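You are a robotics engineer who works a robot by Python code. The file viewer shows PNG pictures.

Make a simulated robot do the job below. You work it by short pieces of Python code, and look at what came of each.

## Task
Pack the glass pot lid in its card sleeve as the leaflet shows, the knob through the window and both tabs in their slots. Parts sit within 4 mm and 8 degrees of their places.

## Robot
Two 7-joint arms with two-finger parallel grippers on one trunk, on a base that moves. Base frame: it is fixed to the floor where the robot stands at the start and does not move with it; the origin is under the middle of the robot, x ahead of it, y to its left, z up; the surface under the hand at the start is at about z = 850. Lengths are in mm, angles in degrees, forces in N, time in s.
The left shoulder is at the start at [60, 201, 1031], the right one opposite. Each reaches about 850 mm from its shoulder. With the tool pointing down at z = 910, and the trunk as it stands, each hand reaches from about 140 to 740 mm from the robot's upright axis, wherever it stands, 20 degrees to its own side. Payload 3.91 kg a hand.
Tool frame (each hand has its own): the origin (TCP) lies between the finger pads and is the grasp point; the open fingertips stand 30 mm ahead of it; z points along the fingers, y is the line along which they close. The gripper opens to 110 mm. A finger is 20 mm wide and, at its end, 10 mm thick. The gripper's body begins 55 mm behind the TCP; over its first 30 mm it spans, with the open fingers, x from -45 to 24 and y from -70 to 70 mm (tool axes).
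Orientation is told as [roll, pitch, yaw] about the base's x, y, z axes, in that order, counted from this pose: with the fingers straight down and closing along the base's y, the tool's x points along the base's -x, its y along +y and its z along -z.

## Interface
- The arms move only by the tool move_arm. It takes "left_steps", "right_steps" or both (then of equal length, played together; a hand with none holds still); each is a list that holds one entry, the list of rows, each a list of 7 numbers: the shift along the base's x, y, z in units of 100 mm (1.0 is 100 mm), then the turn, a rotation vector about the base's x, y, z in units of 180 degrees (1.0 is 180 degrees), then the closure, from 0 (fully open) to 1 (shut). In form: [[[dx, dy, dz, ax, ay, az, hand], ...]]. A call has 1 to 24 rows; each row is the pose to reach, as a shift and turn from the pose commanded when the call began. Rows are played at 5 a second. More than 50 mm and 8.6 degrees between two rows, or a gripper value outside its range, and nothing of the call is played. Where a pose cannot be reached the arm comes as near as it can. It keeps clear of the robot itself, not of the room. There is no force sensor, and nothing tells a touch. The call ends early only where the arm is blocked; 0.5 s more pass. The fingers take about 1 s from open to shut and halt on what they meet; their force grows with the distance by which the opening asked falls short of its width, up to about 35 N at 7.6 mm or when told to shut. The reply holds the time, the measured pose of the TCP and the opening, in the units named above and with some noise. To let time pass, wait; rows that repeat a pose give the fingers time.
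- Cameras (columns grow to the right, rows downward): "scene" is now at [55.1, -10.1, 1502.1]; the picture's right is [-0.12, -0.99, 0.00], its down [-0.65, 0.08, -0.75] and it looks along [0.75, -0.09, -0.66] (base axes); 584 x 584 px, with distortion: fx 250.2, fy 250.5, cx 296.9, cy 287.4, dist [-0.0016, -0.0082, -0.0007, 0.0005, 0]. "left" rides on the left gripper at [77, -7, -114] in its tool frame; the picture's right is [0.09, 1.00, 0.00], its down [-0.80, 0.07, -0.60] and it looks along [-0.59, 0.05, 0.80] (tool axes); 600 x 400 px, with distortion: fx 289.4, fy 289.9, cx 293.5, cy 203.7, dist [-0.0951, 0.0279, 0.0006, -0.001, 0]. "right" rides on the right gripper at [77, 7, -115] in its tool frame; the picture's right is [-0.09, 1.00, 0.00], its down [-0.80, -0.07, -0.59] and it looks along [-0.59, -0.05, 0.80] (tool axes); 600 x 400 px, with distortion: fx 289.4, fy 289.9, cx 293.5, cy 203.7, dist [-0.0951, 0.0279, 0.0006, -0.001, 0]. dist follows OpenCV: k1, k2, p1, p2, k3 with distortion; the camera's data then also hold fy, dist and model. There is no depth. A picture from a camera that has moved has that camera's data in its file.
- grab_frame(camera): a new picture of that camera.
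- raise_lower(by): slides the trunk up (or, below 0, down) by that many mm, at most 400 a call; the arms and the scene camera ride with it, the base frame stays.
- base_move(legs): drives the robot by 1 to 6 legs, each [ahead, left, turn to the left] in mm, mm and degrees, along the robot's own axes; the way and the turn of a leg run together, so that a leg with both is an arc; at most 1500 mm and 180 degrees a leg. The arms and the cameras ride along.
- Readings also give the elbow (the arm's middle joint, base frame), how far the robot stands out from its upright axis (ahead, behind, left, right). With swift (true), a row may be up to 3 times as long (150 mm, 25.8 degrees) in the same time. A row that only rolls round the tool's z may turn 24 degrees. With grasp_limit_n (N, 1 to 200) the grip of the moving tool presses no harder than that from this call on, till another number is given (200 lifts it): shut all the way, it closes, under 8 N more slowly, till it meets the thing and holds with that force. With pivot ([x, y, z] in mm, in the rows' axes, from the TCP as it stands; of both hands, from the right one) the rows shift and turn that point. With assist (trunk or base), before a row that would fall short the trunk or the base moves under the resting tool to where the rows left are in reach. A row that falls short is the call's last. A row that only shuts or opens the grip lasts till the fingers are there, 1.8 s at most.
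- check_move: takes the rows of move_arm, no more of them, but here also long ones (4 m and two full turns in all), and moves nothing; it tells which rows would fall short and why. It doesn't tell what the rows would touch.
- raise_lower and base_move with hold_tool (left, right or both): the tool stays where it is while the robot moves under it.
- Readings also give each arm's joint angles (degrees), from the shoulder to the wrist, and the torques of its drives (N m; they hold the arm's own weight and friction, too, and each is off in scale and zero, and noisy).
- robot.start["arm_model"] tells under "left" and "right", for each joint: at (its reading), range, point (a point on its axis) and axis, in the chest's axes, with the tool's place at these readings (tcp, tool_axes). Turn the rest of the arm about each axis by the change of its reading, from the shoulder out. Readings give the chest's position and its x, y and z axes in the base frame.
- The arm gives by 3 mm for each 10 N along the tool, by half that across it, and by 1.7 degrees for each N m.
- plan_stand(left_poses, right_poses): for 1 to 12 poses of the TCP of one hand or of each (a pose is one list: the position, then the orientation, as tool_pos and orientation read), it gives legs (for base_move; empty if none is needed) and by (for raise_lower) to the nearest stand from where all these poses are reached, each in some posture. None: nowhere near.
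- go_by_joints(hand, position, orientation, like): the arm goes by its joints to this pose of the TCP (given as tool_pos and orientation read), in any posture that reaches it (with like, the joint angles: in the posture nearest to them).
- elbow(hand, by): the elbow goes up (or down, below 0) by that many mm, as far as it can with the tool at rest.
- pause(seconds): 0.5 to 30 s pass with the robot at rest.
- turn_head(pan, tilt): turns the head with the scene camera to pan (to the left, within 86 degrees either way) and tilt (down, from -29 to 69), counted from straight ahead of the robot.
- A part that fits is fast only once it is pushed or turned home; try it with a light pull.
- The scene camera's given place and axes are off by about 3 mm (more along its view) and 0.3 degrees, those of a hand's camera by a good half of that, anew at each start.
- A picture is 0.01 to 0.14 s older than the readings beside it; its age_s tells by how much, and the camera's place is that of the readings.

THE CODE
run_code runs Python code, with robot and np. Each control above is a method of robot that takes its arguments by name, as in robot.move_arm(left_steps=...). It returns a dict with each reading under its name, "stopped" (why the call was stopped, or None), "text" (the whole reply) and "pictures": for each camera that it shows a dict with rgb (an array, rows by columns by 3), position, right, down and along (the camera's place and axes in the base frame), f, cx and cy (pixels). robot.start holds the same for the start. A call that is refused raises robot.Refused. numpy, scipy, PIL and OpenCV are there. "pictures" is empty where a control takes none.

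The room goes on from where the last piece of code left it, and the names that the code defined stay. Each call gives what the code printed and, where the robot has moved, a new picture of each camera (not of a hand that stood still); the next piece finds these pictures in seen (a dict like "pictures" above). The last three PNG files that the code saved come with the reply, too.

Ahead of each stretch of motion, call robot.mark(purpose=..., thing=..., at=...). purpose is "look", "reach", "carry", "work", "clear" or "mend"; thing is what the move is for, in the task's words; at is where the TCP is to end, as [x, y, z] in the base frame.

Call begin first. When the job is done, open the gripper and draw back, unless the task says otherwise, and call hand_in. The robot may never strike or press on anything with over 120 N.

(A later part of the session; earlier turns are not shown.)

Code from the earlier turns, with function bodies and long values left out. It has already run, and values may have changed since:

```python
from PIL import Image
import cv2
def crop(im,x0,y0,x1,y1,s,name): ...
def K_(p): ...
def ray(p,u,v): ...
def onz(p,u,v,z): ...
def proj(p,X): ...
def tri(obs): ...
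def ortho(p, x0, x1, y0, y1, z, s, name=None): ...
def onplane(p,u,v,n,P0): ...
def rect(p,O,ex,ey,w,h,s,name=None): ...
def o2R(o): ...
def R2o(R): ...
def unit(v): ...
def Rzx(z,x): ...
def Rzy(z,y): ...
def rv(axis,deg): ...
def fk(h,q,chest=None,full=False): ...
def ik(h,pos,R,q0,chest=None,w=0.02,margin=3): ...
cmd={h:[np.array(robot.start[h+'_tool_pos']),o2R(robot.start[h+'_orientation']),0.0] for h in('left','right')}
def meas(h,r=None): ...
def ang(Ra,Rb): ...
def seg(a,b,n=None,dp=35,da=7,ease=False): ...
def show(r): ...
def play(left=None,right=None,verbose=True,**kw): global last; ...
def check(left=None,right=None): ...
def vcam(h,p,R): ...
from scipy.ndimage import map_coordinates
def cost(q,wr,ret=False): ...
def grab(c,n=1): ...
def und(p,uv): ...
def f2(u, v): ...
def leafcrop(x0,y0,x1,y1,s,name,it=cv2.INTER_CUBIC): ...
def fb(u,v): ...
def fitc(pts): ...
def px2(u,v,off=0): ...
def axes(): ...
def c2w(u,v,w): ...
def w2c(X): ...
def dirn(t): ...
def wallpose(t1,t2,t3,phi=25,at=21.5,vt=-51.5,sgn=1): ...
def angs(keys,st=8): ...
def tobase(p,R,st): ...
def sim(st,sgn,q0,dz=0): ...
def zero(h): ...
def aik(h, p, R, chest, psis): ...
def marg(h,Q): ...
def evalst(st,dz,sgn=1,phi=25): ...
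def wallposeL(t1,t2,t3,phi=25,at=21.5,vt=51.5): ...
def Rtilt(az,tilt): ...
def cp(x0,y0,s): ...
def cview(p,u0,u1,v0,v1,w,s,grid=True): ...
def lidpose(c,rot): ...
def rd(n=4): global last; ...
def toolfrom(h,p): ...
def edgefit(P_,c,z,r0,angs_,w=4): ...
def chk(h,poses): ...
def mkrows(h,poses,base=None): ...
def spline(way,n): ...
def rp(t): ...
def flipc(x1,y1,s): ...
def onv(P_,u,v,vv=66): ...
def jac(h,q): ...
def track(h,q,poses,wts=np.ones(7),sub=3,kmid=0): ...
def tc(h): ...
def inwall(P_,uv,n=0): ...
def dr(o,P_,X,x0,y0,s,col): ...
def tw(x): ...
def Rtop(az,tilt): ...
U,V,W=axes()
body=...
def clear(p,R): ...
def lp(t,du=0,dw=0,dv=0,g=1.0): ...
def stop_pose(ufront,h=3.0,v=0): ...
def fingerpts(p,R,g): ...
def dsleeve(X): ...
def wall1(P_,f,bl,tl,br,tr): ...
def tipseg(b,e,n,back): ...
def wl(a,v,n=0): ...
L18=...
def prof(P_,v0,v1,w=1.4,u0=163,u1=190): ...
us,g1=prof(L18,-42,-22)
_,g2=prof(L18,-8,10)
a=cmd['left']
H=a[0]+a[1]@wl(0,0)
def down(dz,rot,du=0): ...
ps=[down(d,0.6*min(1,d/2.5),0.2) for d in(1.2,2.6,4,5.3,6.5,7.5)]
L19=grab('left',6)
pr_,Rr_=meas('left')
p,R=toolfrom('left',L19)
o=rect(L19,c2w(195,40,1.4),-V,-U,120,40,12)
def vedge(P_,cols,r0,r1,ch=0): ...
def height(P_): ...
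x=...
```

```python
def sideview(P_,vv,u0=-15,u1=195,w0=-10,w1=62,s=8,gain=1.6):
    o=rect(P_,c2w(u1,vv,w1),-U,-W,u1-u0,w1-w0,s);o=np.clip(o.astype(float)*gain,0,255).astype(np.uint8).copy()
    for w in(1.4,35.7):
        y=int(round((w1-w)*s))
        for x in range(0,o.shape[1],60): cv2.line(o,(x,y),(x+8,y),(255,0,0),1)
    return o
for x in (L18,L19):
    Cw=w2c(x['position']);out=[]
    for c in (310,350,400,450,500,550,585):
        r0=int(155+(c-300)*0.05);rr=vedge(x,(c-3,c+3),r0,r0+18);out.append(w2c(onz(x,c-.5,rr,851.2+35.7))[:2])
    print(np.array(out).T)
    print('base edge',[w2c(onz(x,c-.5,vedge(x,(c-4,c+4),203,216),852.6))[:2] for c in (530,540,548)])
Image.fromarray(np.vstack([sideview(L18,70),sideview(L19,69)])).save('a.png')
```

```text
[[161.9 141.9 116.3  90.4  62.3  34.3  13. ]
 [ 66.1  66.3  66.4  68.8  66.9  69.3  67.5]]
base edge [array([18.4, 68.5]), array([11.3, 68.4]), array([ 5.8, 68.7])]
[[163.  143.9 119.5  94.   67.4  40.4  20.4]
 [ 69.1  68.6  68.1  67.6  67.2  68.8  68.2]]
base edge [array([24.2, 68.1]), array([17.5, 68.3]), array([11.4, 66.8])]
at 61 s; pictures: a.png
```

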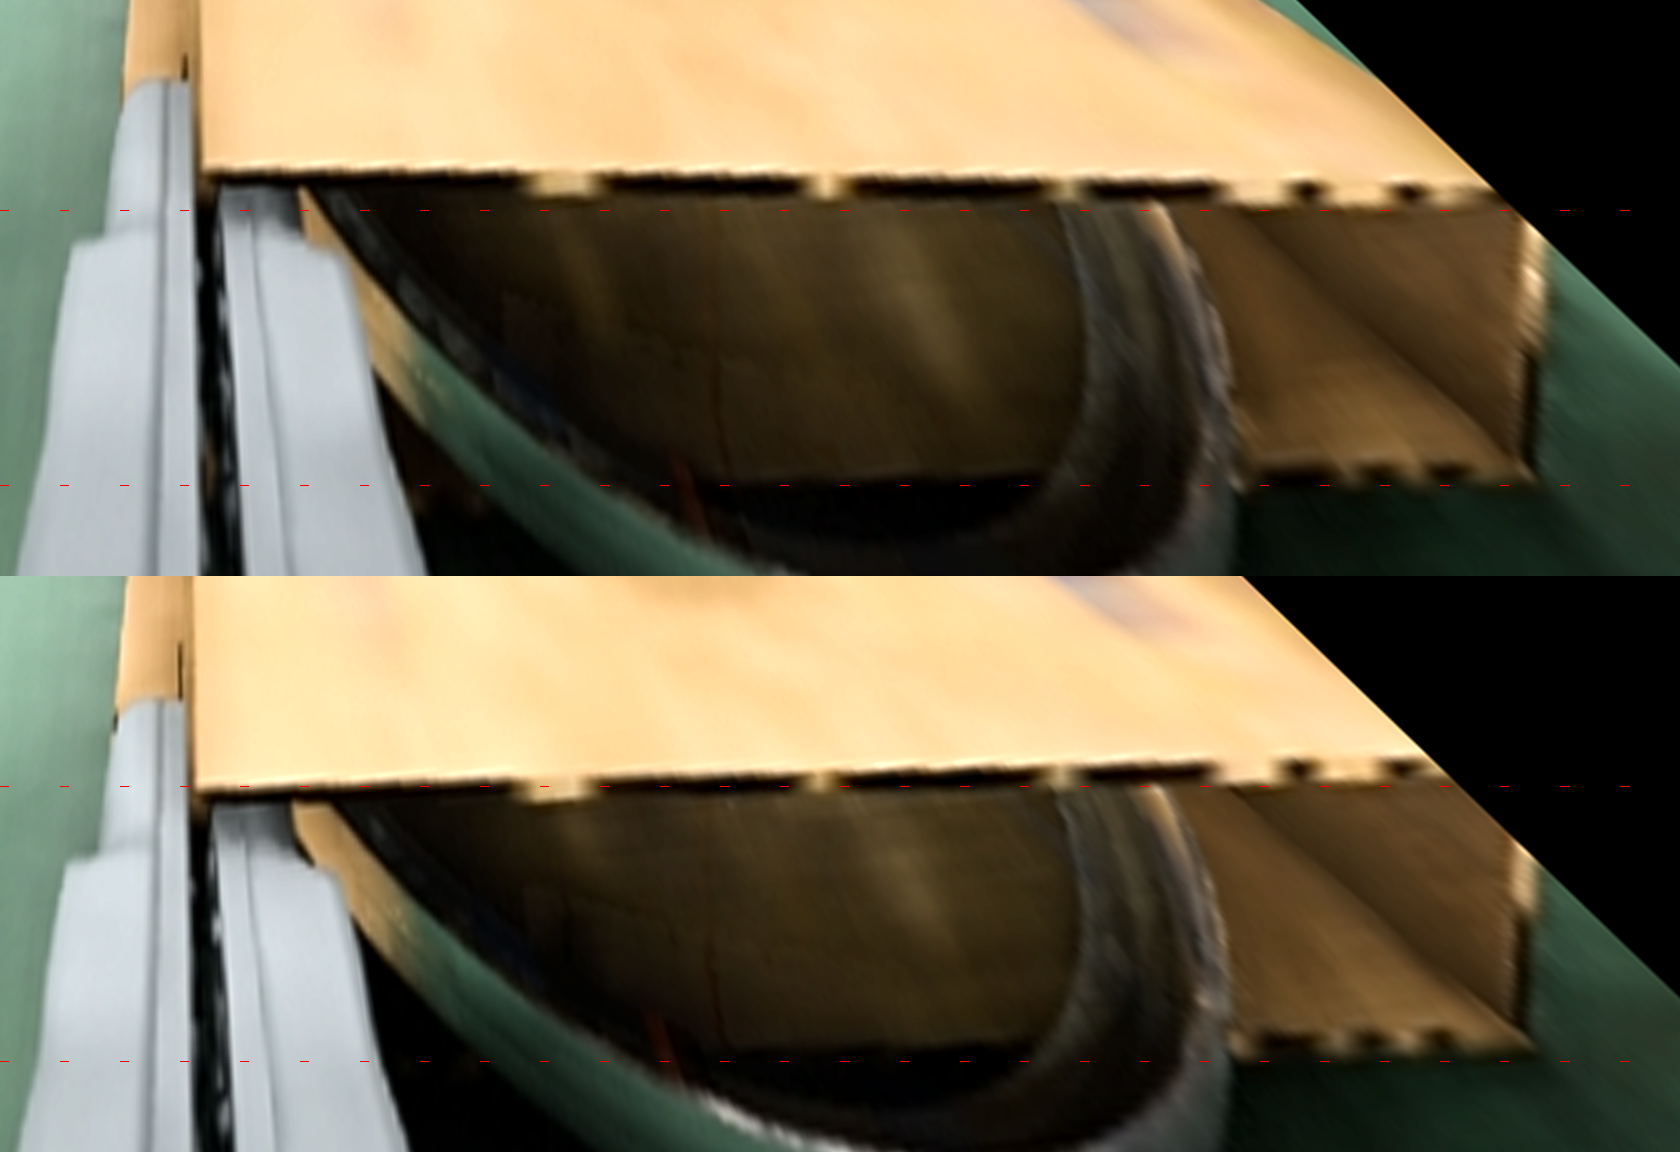

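```python
ps=[down(d,0.6,0.2) for d in(8.7,9.8,10.3)]
r=play(left=ps)
L20=grab('left',6)
pr_,Rr_=meas('left');print('reading H3',w2c(pr_+Rr_@wl(0,0)));p,R=toolfrom('left',L20);print('cam H3',w2c(p+R@wl(0,0)))
print([round(float(v),2) if not isinstance(v,str) else v for v in height(L20)])
Image.fromarray(np.hstack([cv2.resize(np.clip(x['f32'][5:240,255:345]*1.4,0,255).astype(np.uint8),None,fx=6,fy=6,interpolation=cv2.INTER_CUBIC) for x in(L19,L20)])).save('b.png')
Image.fromarray(np.vstack([sideview(L19,69),sideview(L20,69)])).save('a.png')
```

```text
clock 61.9; stopped None; left_tool_pos [663.3, -109.5, 877.3]; left_orientation [-7.0, 64.9, 95.3]; left_gripper_width 1.6; left_joint angles [-9.4, 74.4, 1.8, 54.9, 60.7, 45.2, 63.8]; left_joint torques [-10.18, -16.64, 3.23, -1.95, -0.38, 0.91, -0.29]; right_tool_pos [497.5, -222.8, 884.4]; right_orientation [0.1, 9.6, -150.1]; right_gripper_width 0.0; right_joint angles [-26.9, 39.0, -40.5, 101.8, 16.2, 37.4, 132.2]; right_joint torques [-5.61, -10.7, 1.04, -6.17, 0.39, -0.8, -0.14]; chest position [2.2, -0.2, 1031.2]; 
left err [0.7 1.3 2.4] 0.39
reading H3 [169.    3.3  35.3]
cam H3 [171.5   5.1  37.5]
[14.58, 56.46, 161.52, 'cam over top', 109.41, 'top over base', 34.55]
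at 62 s; pictures: scene, b.png, a.png
```

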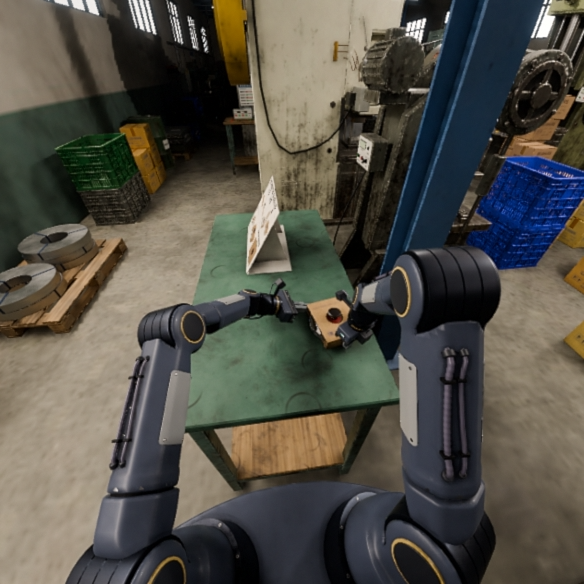

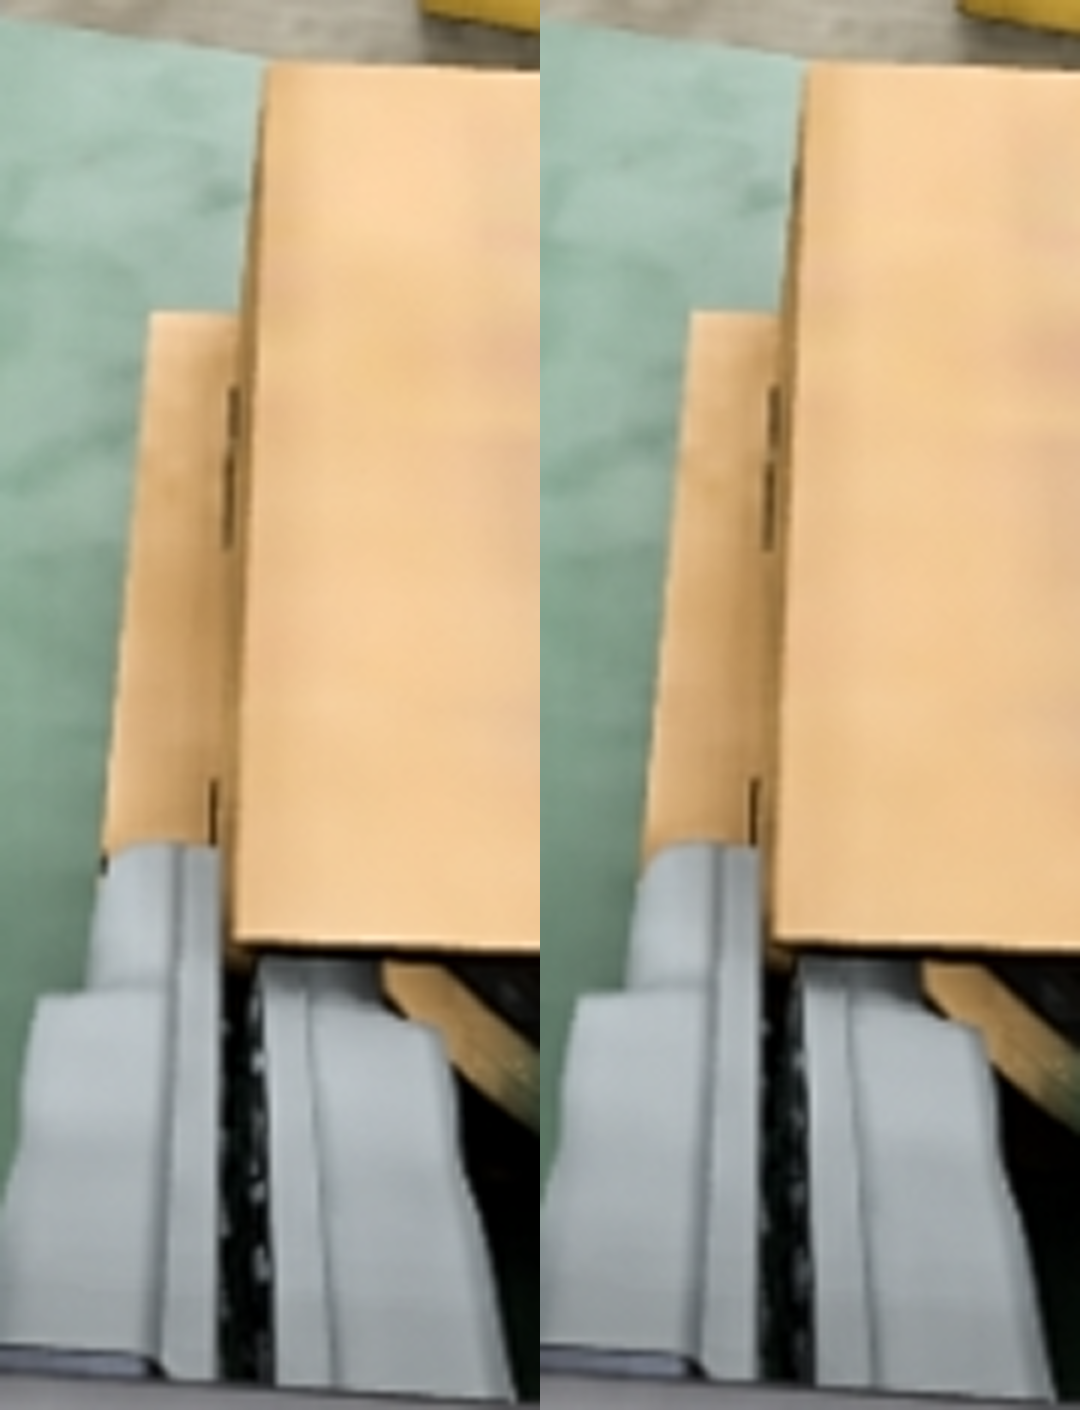

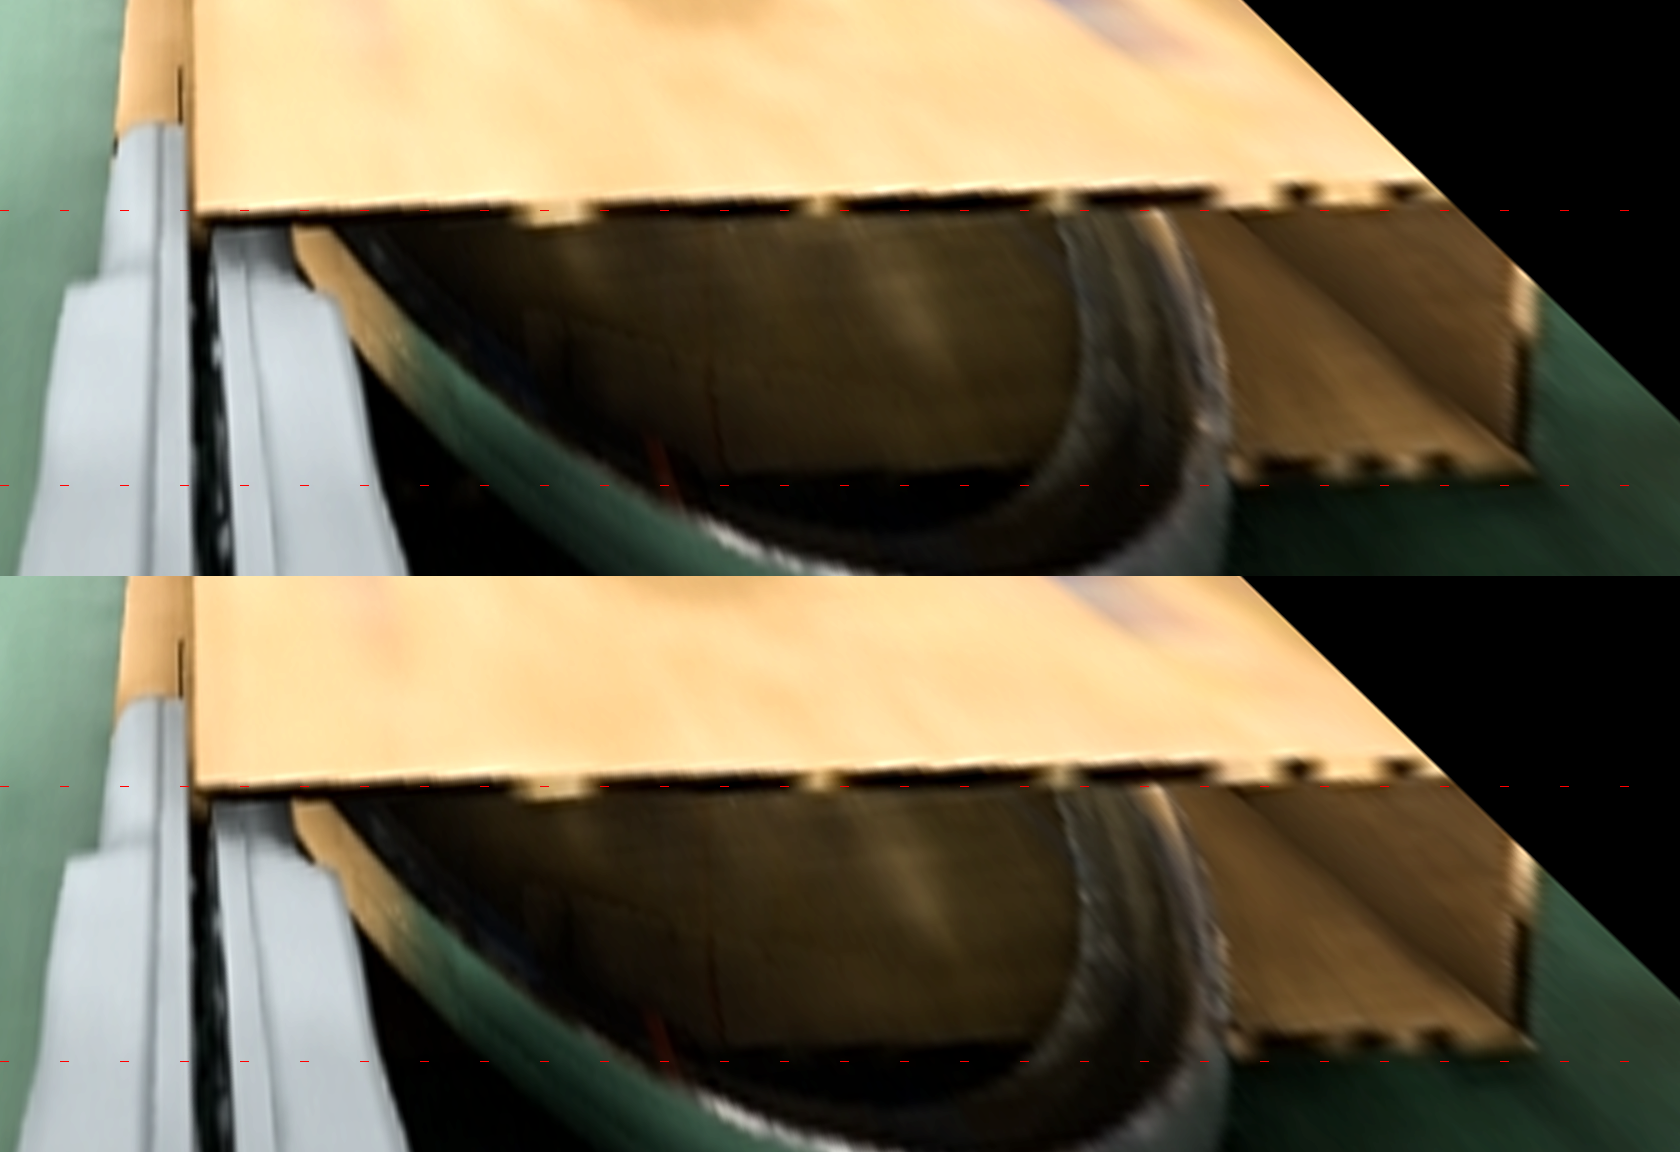

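```python
r=play(left=[down(d,0.6,0.2) for d in(12.5,14.5,15.5)])
L21=grab('left',3);print([round(float(v),2) if not isinstance(v,str) else v for v in height(L21)])
print('reading H3',w2c(meas('left')[0]+meas('left')[1]@wl(0,0)))
robot.mark(purpose='work',thing='light pull on the tab wall to try the tabs',at=down(3,.3)[0].tolist())
r=play(left=[down(d,0.3,0.5) for d in(11,7.5,5,3.4,2.8)])
L22=grab('left',5);print([round(float(v),2) if not isinstance(v,str) else v for v in height(L22)])
print('reading H3',w2c(meas('left')[0]+meas('left')[1]@wl(0,0)))
Image.fromarray(np.hstack([cv2.resize(np.clip(x['f32'][5:240,255:345]*1.4,0,255).astype(np.uint8),None,fx=6,fy=6,interpolation=cv2.INTER_CUBIC) for x in(L21,L22)])).save('b.png')
Image.fromarray(np.vstack([sideview(L21,69),sideview(L22,69)])).save('a.png')
```

```text
clock 62.7; stopped None; left_tool_pos [663.3, -109.3, 877.1]; left_orientation [-7.3, 65.4, 95.3]; left_gripper_width 1.6; left_joint angles [-9.2, 74.7, 2.0, 54.6, 60.9, 45.4, 63.6]; left_joint torques [-6.79, -8.95, -0.49, 0.9, -1.28, -0.06, -0.35]; right_tool_pos [497.4, -222.8, 884.8]; right_orientation [0.1, 9.6, -150.1]; right_gripper_width 0.0; right_joint angles [-26.8, 39.1, -40.4, 101.7, 16.2, 37.4, 132.1]; right_joint torques [-5.28, -10.31, 1.28, -6.05, 0.42, -0.56, -0.13]; chest position [0.8, 0.5, 1031.4]; 
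left err [0.7 1.5 7.4] 0.78
[14.65, 56.42, 161.5, 'cam over top', 108.51, 'top over base', 34.26]
reading H3 [169.4   3.6  35.8]
clock 63.8; stopped None; left_tool_pos [663.7, -110.1, 880.6]; left_orientation [-7.7, 64.8, 94.9]; left_gripper_width 1.6; left_joint angles [-9.6, 74.1, 1.7, 55.0, 60.4, 45.2, 64.1]; left_joint torques [-11.85, -21.05, 5.06, -5.81, 0.41, 1.4, 0.1]; right_tool_pos [497.5, -222.8, 884.5]; right_orientation [0.0, 9.6, -150.1]; right_gripper_width 0.0; right_joint angles [-26.9, 38.9, -40.5, 101.8, 16.2, 37.5, 132.1]; right_joint torques [-5.22, -11.38, 1.23, -6.04, 0.39, -0.9, -0.18]; chest position [2.3, 0.6, 1030.9]; 
left err [ 0.9  0.7 -1.7] 0.5
[14.59, 58.52, 161.58, 'cam over top', 111.25, 'top over base', 36.63]
reading H3 [169.5   2.6  38.5]
at 64 s; pictures: scene, b.png, a.png
```

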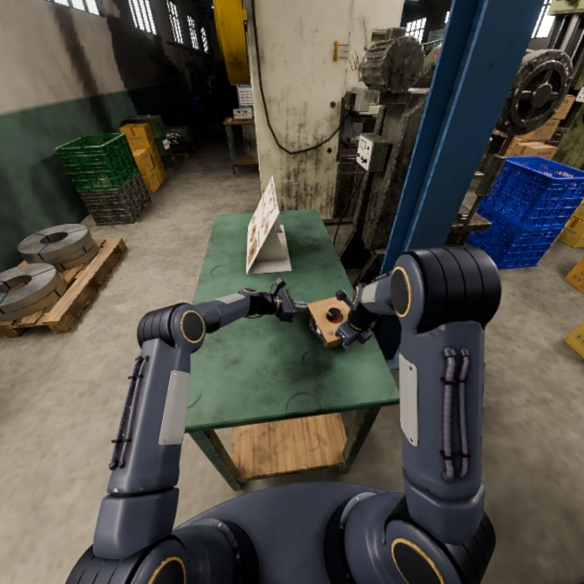

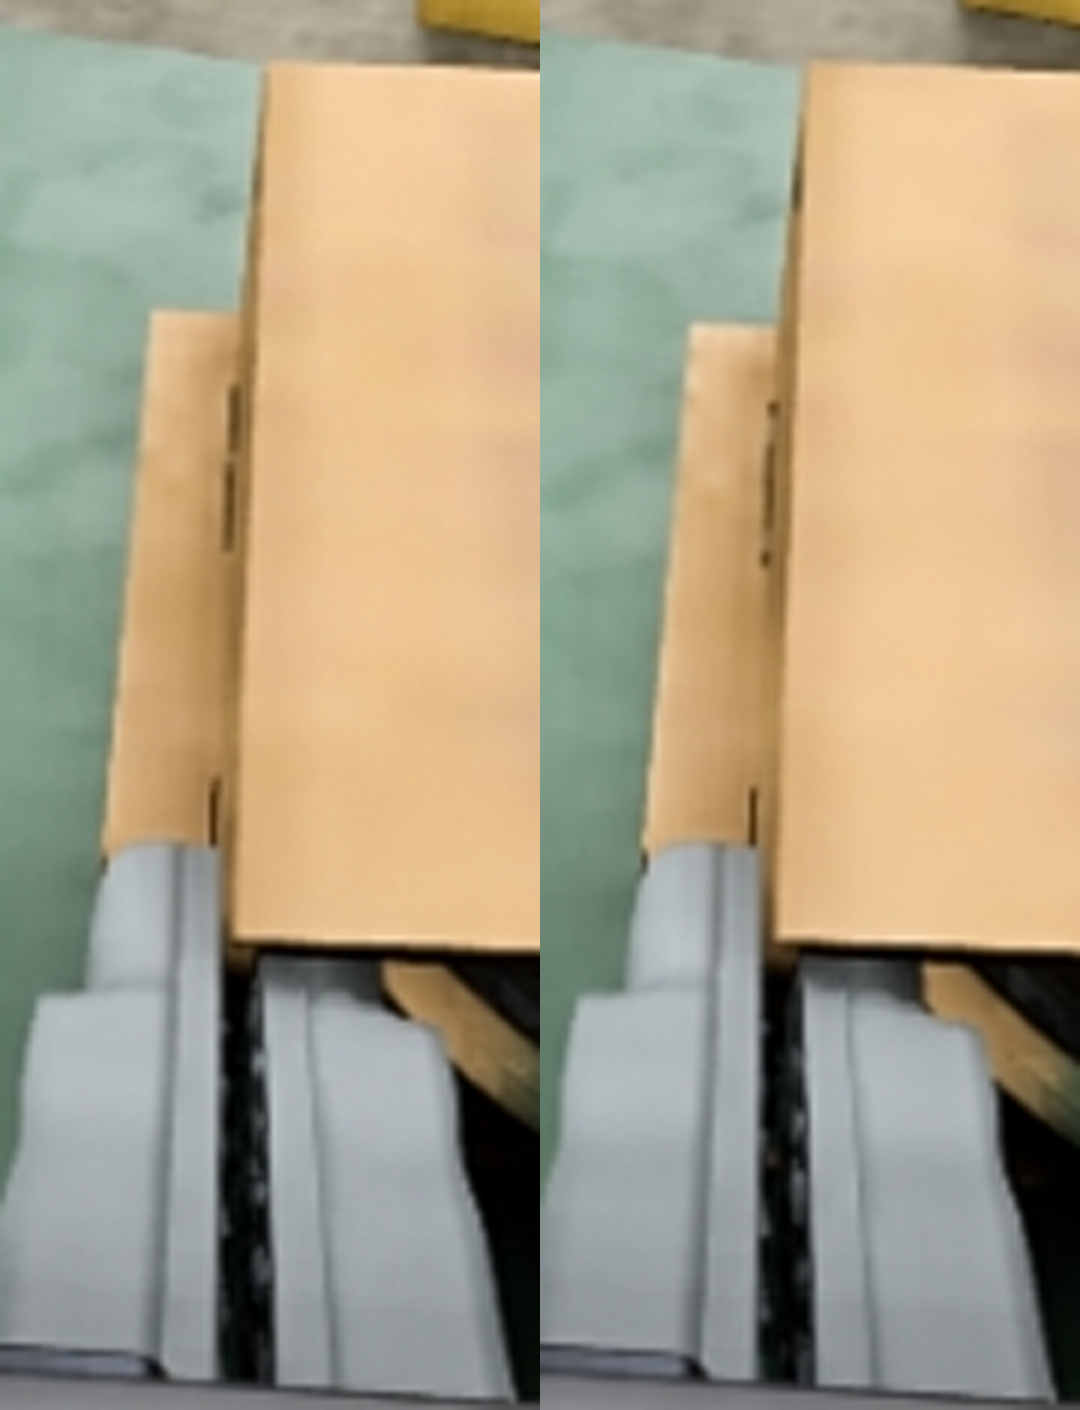

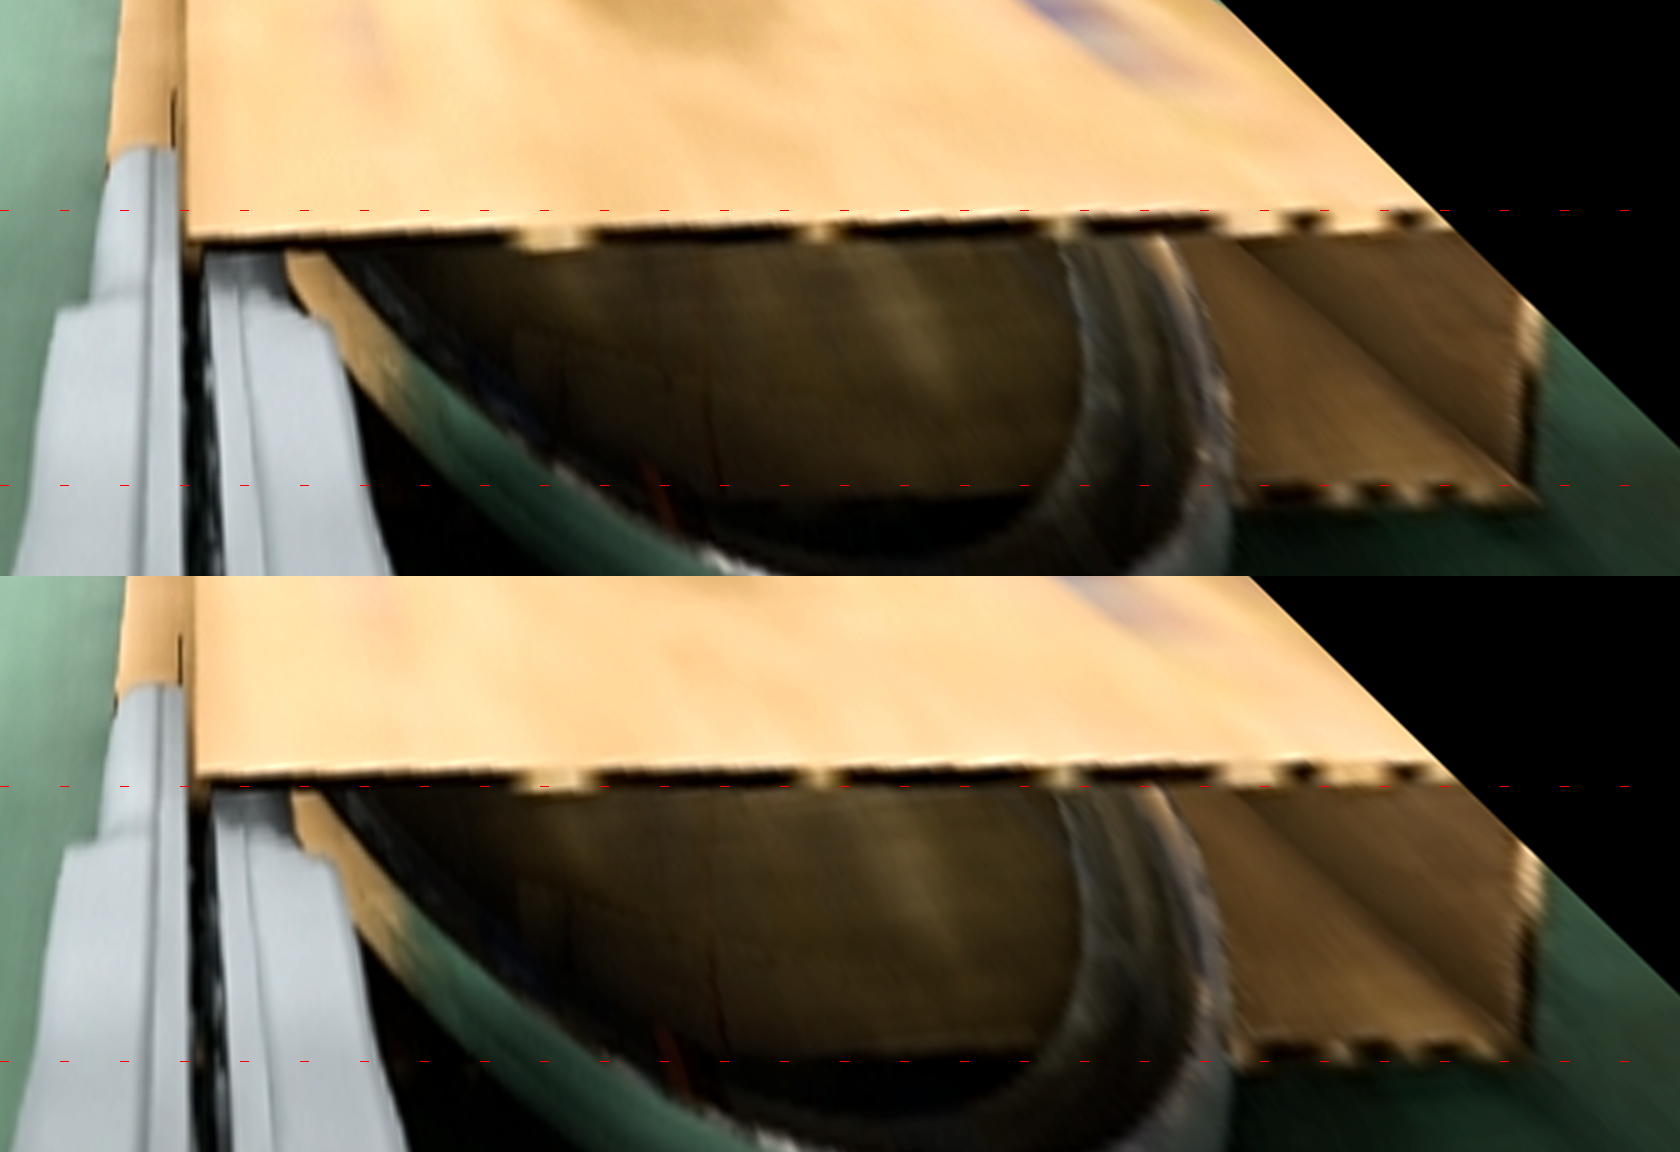

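```python
robot.mark(purpose='work',thing='press both tabs home in their slots',at=down(7.5,.6)[0].tolist())
r=play(left=[down(d,0.6,0.5) for d in(5,7.5,10.5,13.5,15)])
L23=grab('left',4);print([round(float(v),2) if not isinstance(v,str) else v for v in height(L23)])
print('reading H3',w2c(meas('left')[0]+meas('left')[1]@wl(0,0)))
Image.fromarray(np.hstack([cv2.resize(np.clip(x['f32'][5:240,255:345]*1.4,0,255).astype(np.uint8),None,fx=6,fy=6,interpolation=cv2.INTER_CUBIC) for x in(L21,L23)])).save('b.png')
```

```text
clock 65.0; stopped None; left_tool_pos [663.1, -109.5, 877.3]; left_orientation [-7.1, 65.2, 95.4]; left_gripper_width 1.6; left_joint angles [-9.2, 74.8, 1.9, 54.3, 60.5, 45.6, 64.0]; left_joint torques [-7.4, -10.79, -0.22, -0.98, -0.99, -0.32, -0.27]; right_tool_pos [497.4, -222.7, 884.7]; right_orientation [0.1, 9.6, -150.1]; right_gripper_width 0.0; right_joint angles [-26.8, 39.1, -40.4, 101.7, 16.2, 37.4, 132.1]; right_joint torques [-5.27, -10.63, 1.48, -6.12, 0.47, -0.5, -0.17]; chest position [1.2, 0.6, 1031.1]; 
left err [0.2 1.3 7.1] 0.62
[14.58, 56.44, 161.51, 'cam over top', 109.04, 'top over base', 34.42]
reading H3 [169.1   3.4  35.7]
at 65 s; pictures: scene, b.png
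```

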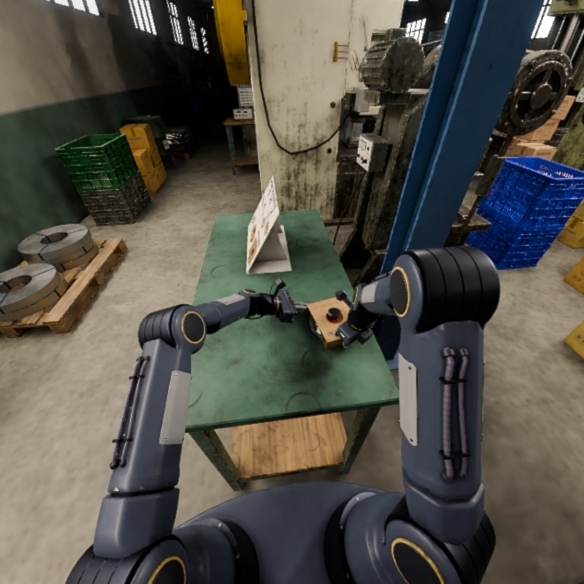

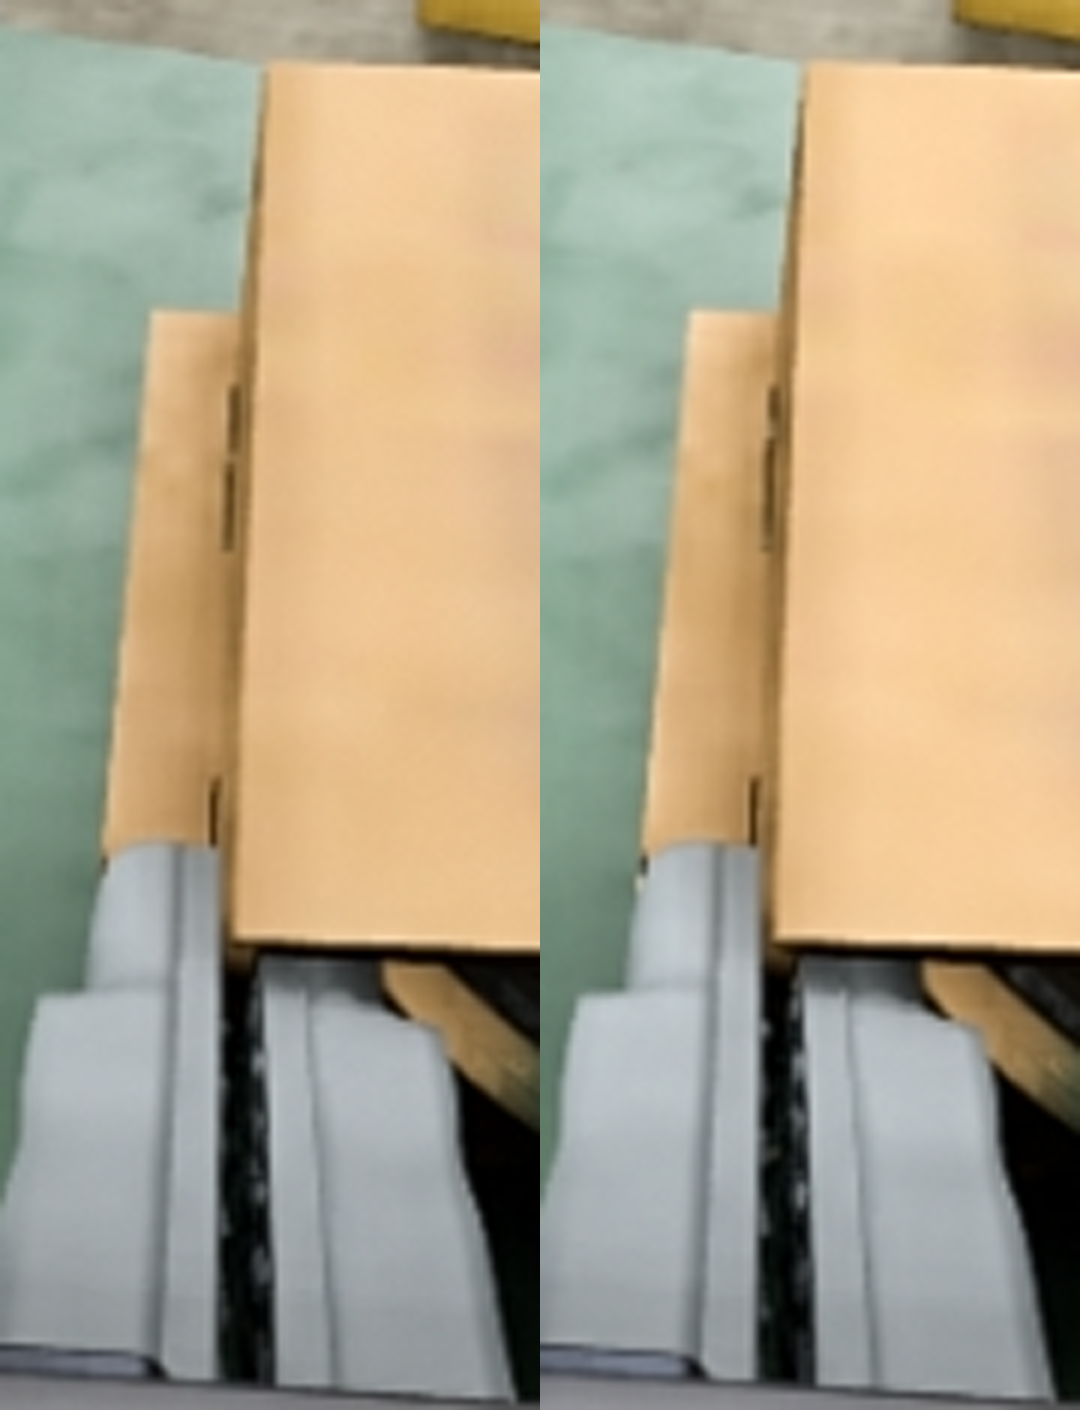

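```python
b=cmd['right']
pl_=[down(d,0.6,0.5) for d in(12.5,10,8.6,8.2,8.2,8.2)]
pr_=[[b[0]+x*U+z*W,b[1],1.0] for x,z in((0,0),(-1,0),(-3,0),(-6,1),(-12,8),(-18,22))]
robot.mark(purpose='clear',thing='first wall of the card sleeve',at=pr_[-1][0].tolist())
r=play(left=pl_,right=pr_)
L24=grab('left',5);print([round(float(v),2) if not isinstance(v,str) else v for v in height(L24)])
print('reading H3',w2c(meas('left')[0]+meas('left')[1]@wl(0,0)))
Image.fromarray(np.hstack([cv2.resize(np.clip(x['f32'][5:240,255:345]*1.4,0,255).astype(np.uint8),None,fx=6,fy=6,interpolation=cv2.INTER_CUBIC) for x in(L23,L24)])).save('b.png')
```

```text
clock 66.7; stopped None; left_tool_pos [662.2, -110.9, 877.8]; left_orientation [-7.1, 65.0, 95.4]; left_gripper_width 1.6; left_joint angles [-9.4, 74.5, 1.9, 54.8, 60.4, 45.4, 64.1]; left_joint torques [-9.58, -18.5, 3.39, -4.0, 0.0, 0.42, -0.23]; right_tool_pos [481.0, -224.4, 907.7]; right_orientation [0.0, 9.8, -150.1]; right_gripper_width 0.0; right_joint angles [-30.5, 34.5, -43.2, 104.7, 14.0, 38.9, 133.3]; right_joint torques [-4.43, -8.95, 0.36, -5.07, 0.03, -0.08, -0.07]; chest position [2.8, 0.0, 1031.0]; 
left err [-0.7 -0.1  0.8] 0.52
right err [-0.   0.4  2.4] 0.22
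[14.6, 56.48, 161.53, 'cam over top', 109.96, 'top over base', 34.61]
reading H3 [167.9   2.2  35.9]
at 67 s; pictures: scene, right, b.png
```

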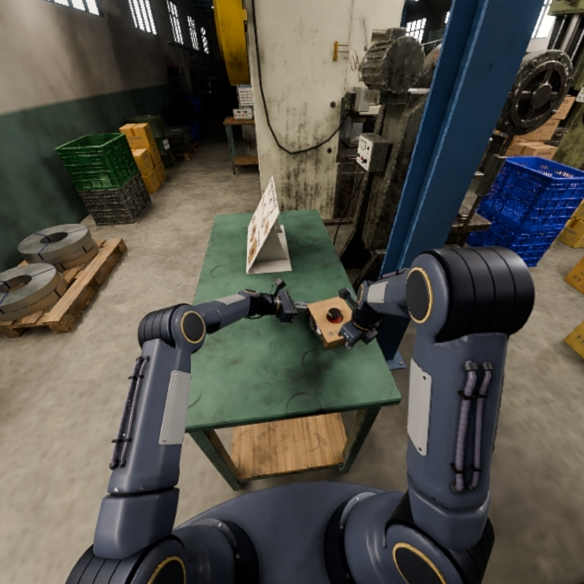

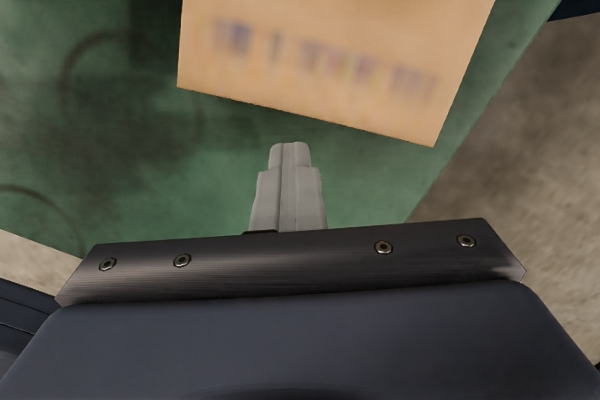

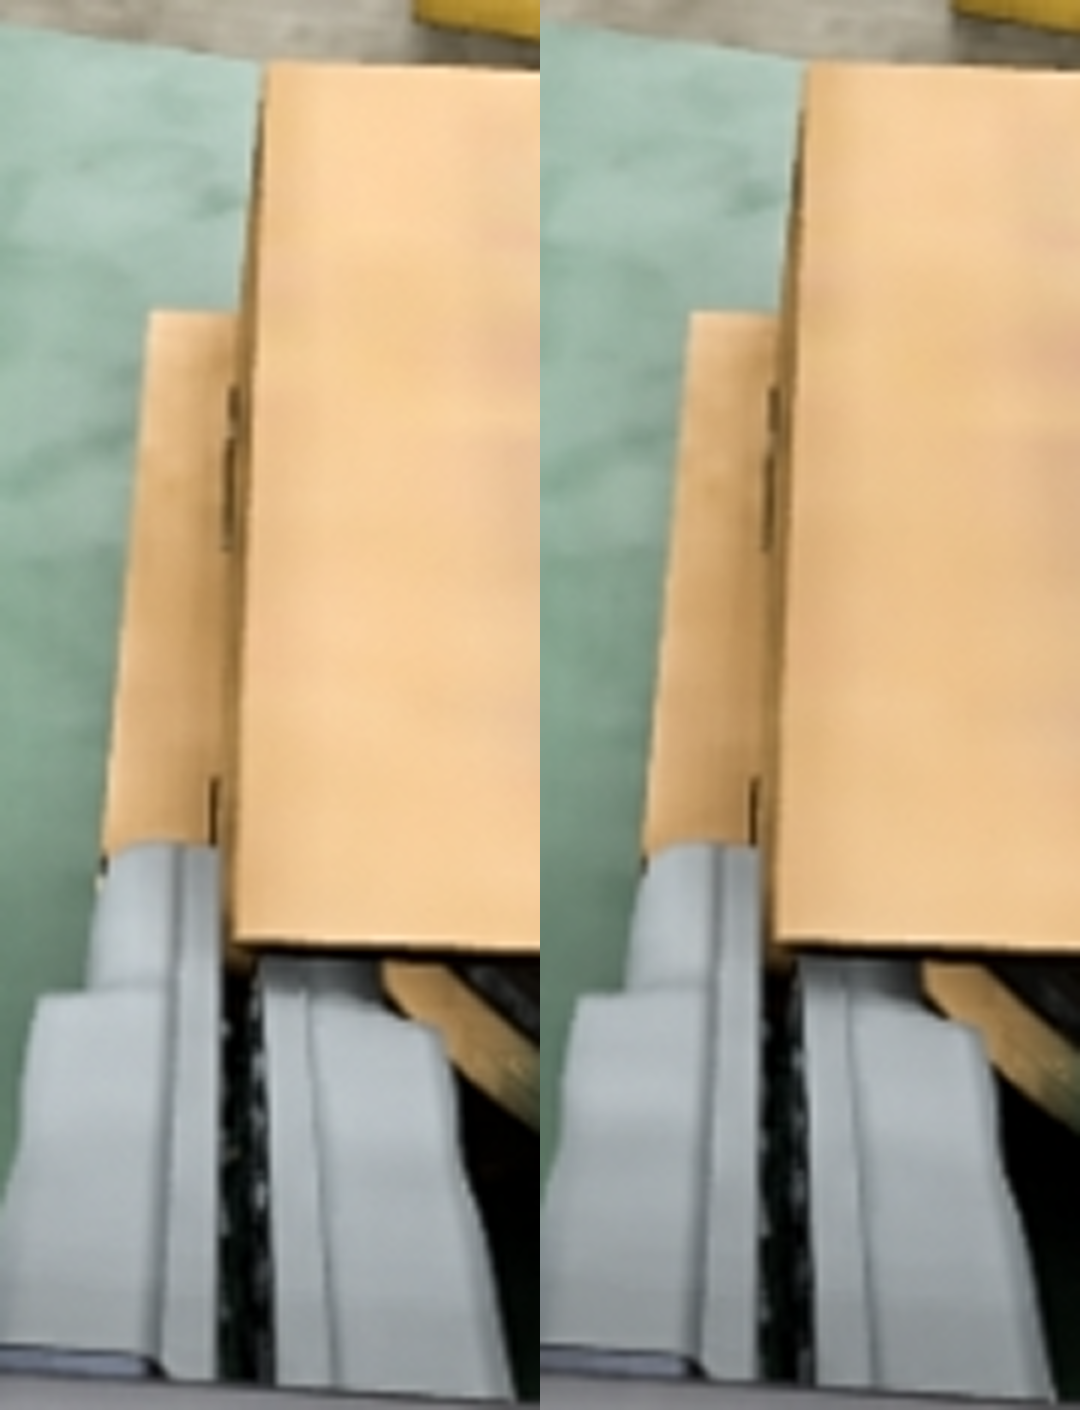

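```python
a2=cmd['left']
robot.mark(purpose='clear',thing='tab wall of the card sleeve',at=(a2[0]+60*V).tolist())
r=play(left=[[a2[0],a2[1],0.9]])
L25=grab('left',5);print([round(float(v),2) if not isinstance(v,str) else v for v in height(L25)])
Image.fromarray(np.hstack([cv2.resize(np.clip(x['f32'][5:240,255:345]*1.4,0,255).astype(np.uint8),None,fx=6,fy=6,interpolation=cv2.INTER_CUBIC) for x in(L24,L25)])).save('b.png')
```

```text
clock 67.4; stopped None; left_tool_pos [661.9, -112.1, 876.5]; left_orientation [-7.3, 64.9, 94.7]; left_gripper_width 10.5; left_joint angles [-9.5, 74.6, 1.8, 54.6, 60.3, 45.7, 64.0]; left_joint torques [-9.6, -21.31, 3.76, -7.27, 0.54, 0.47, 0.04]; right_tool_pos [481.0, -224.8, 907.5]; right_orientation [0.0, 9.7, -150.2]; right_gripper_width 0.0; right_joint angles [-30.5, 34.5, -43.3, 104.7, 14.0, 38.9, 133.3]; right_joint torques [-4.43, -9.7, 0.56, -4.76, 0.1, -0.2, -0.12]; chest position [3.0, -0.3, 1031.0]; 
left err [-1.  -1.3 -0.5] 0.26
[13.56, 56.35, 161.92, 'cam over top', 109.54, 'top over base', 35.07]
at 67 s; pictures: scene, left, b.png
```

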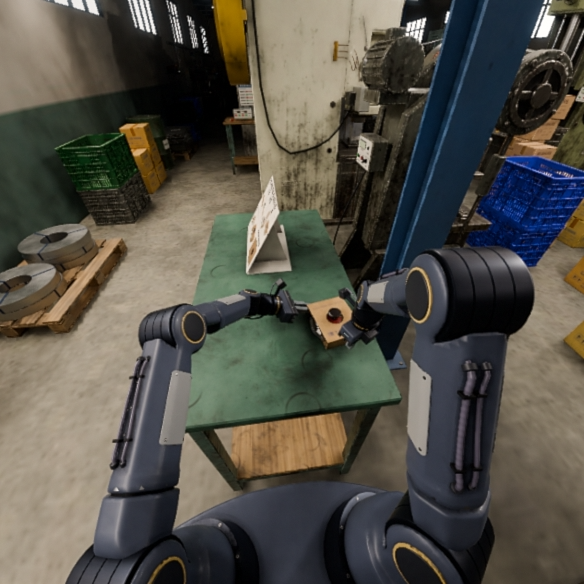

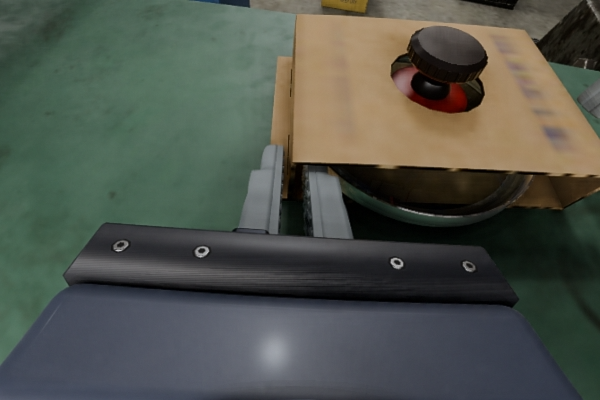

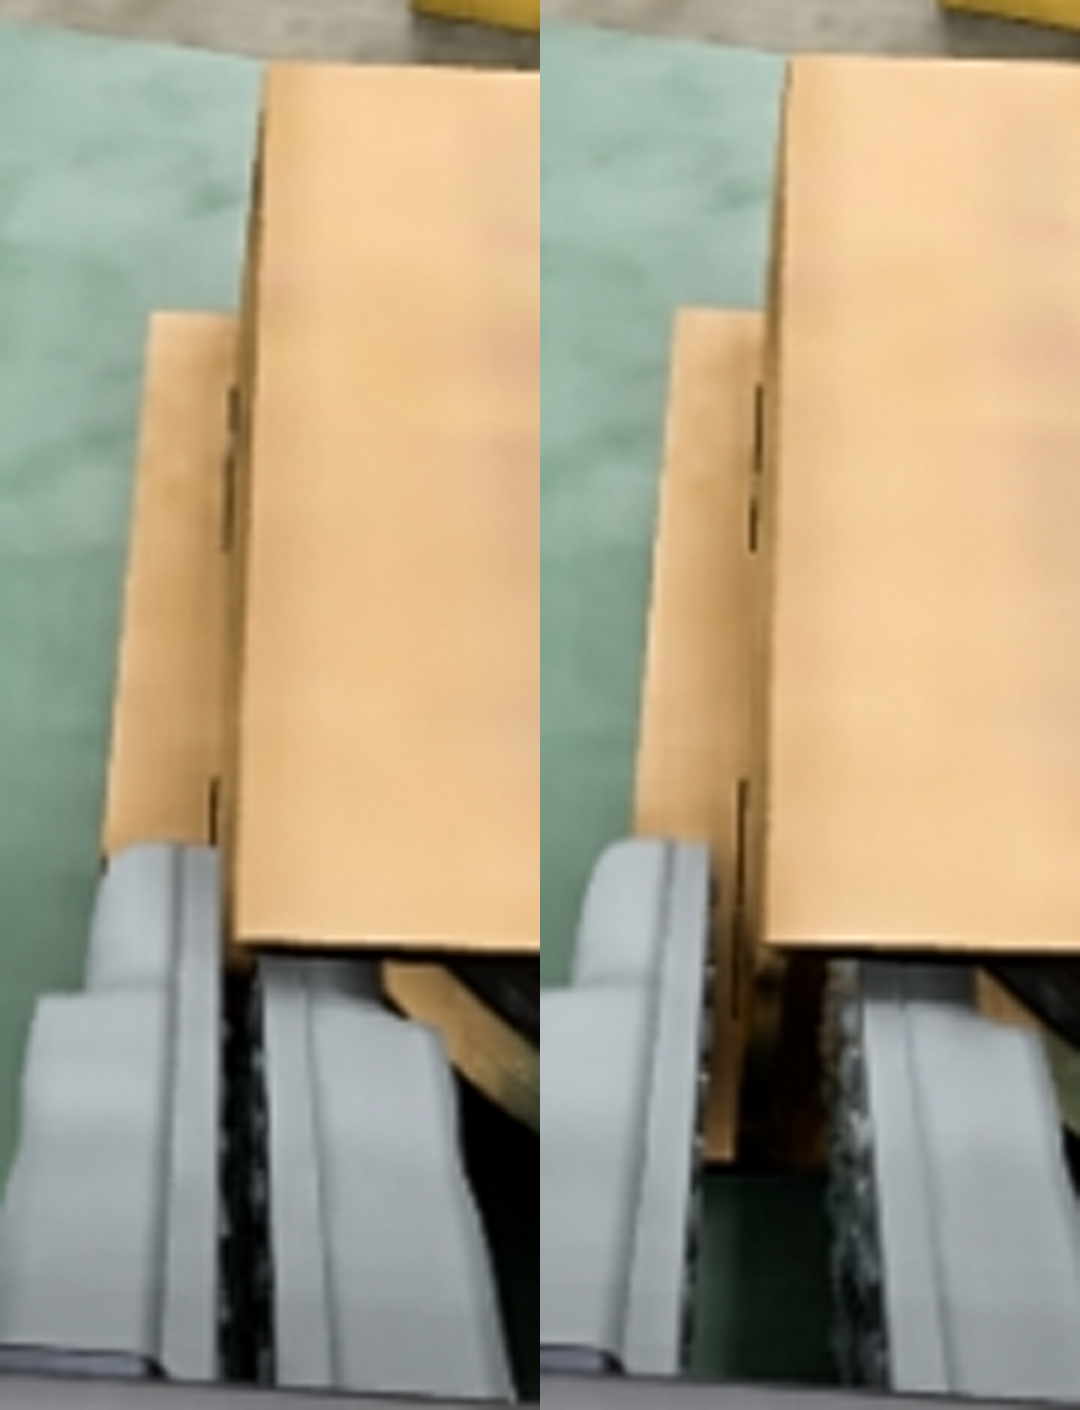

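```python
crop(L25['rgb'],380,15,500,125,10,'a.png')
Image.fromarray(sideview(L25,68.5)).save('b.png')
```

```text
at 67 s; pictures: a.png, b.png
```

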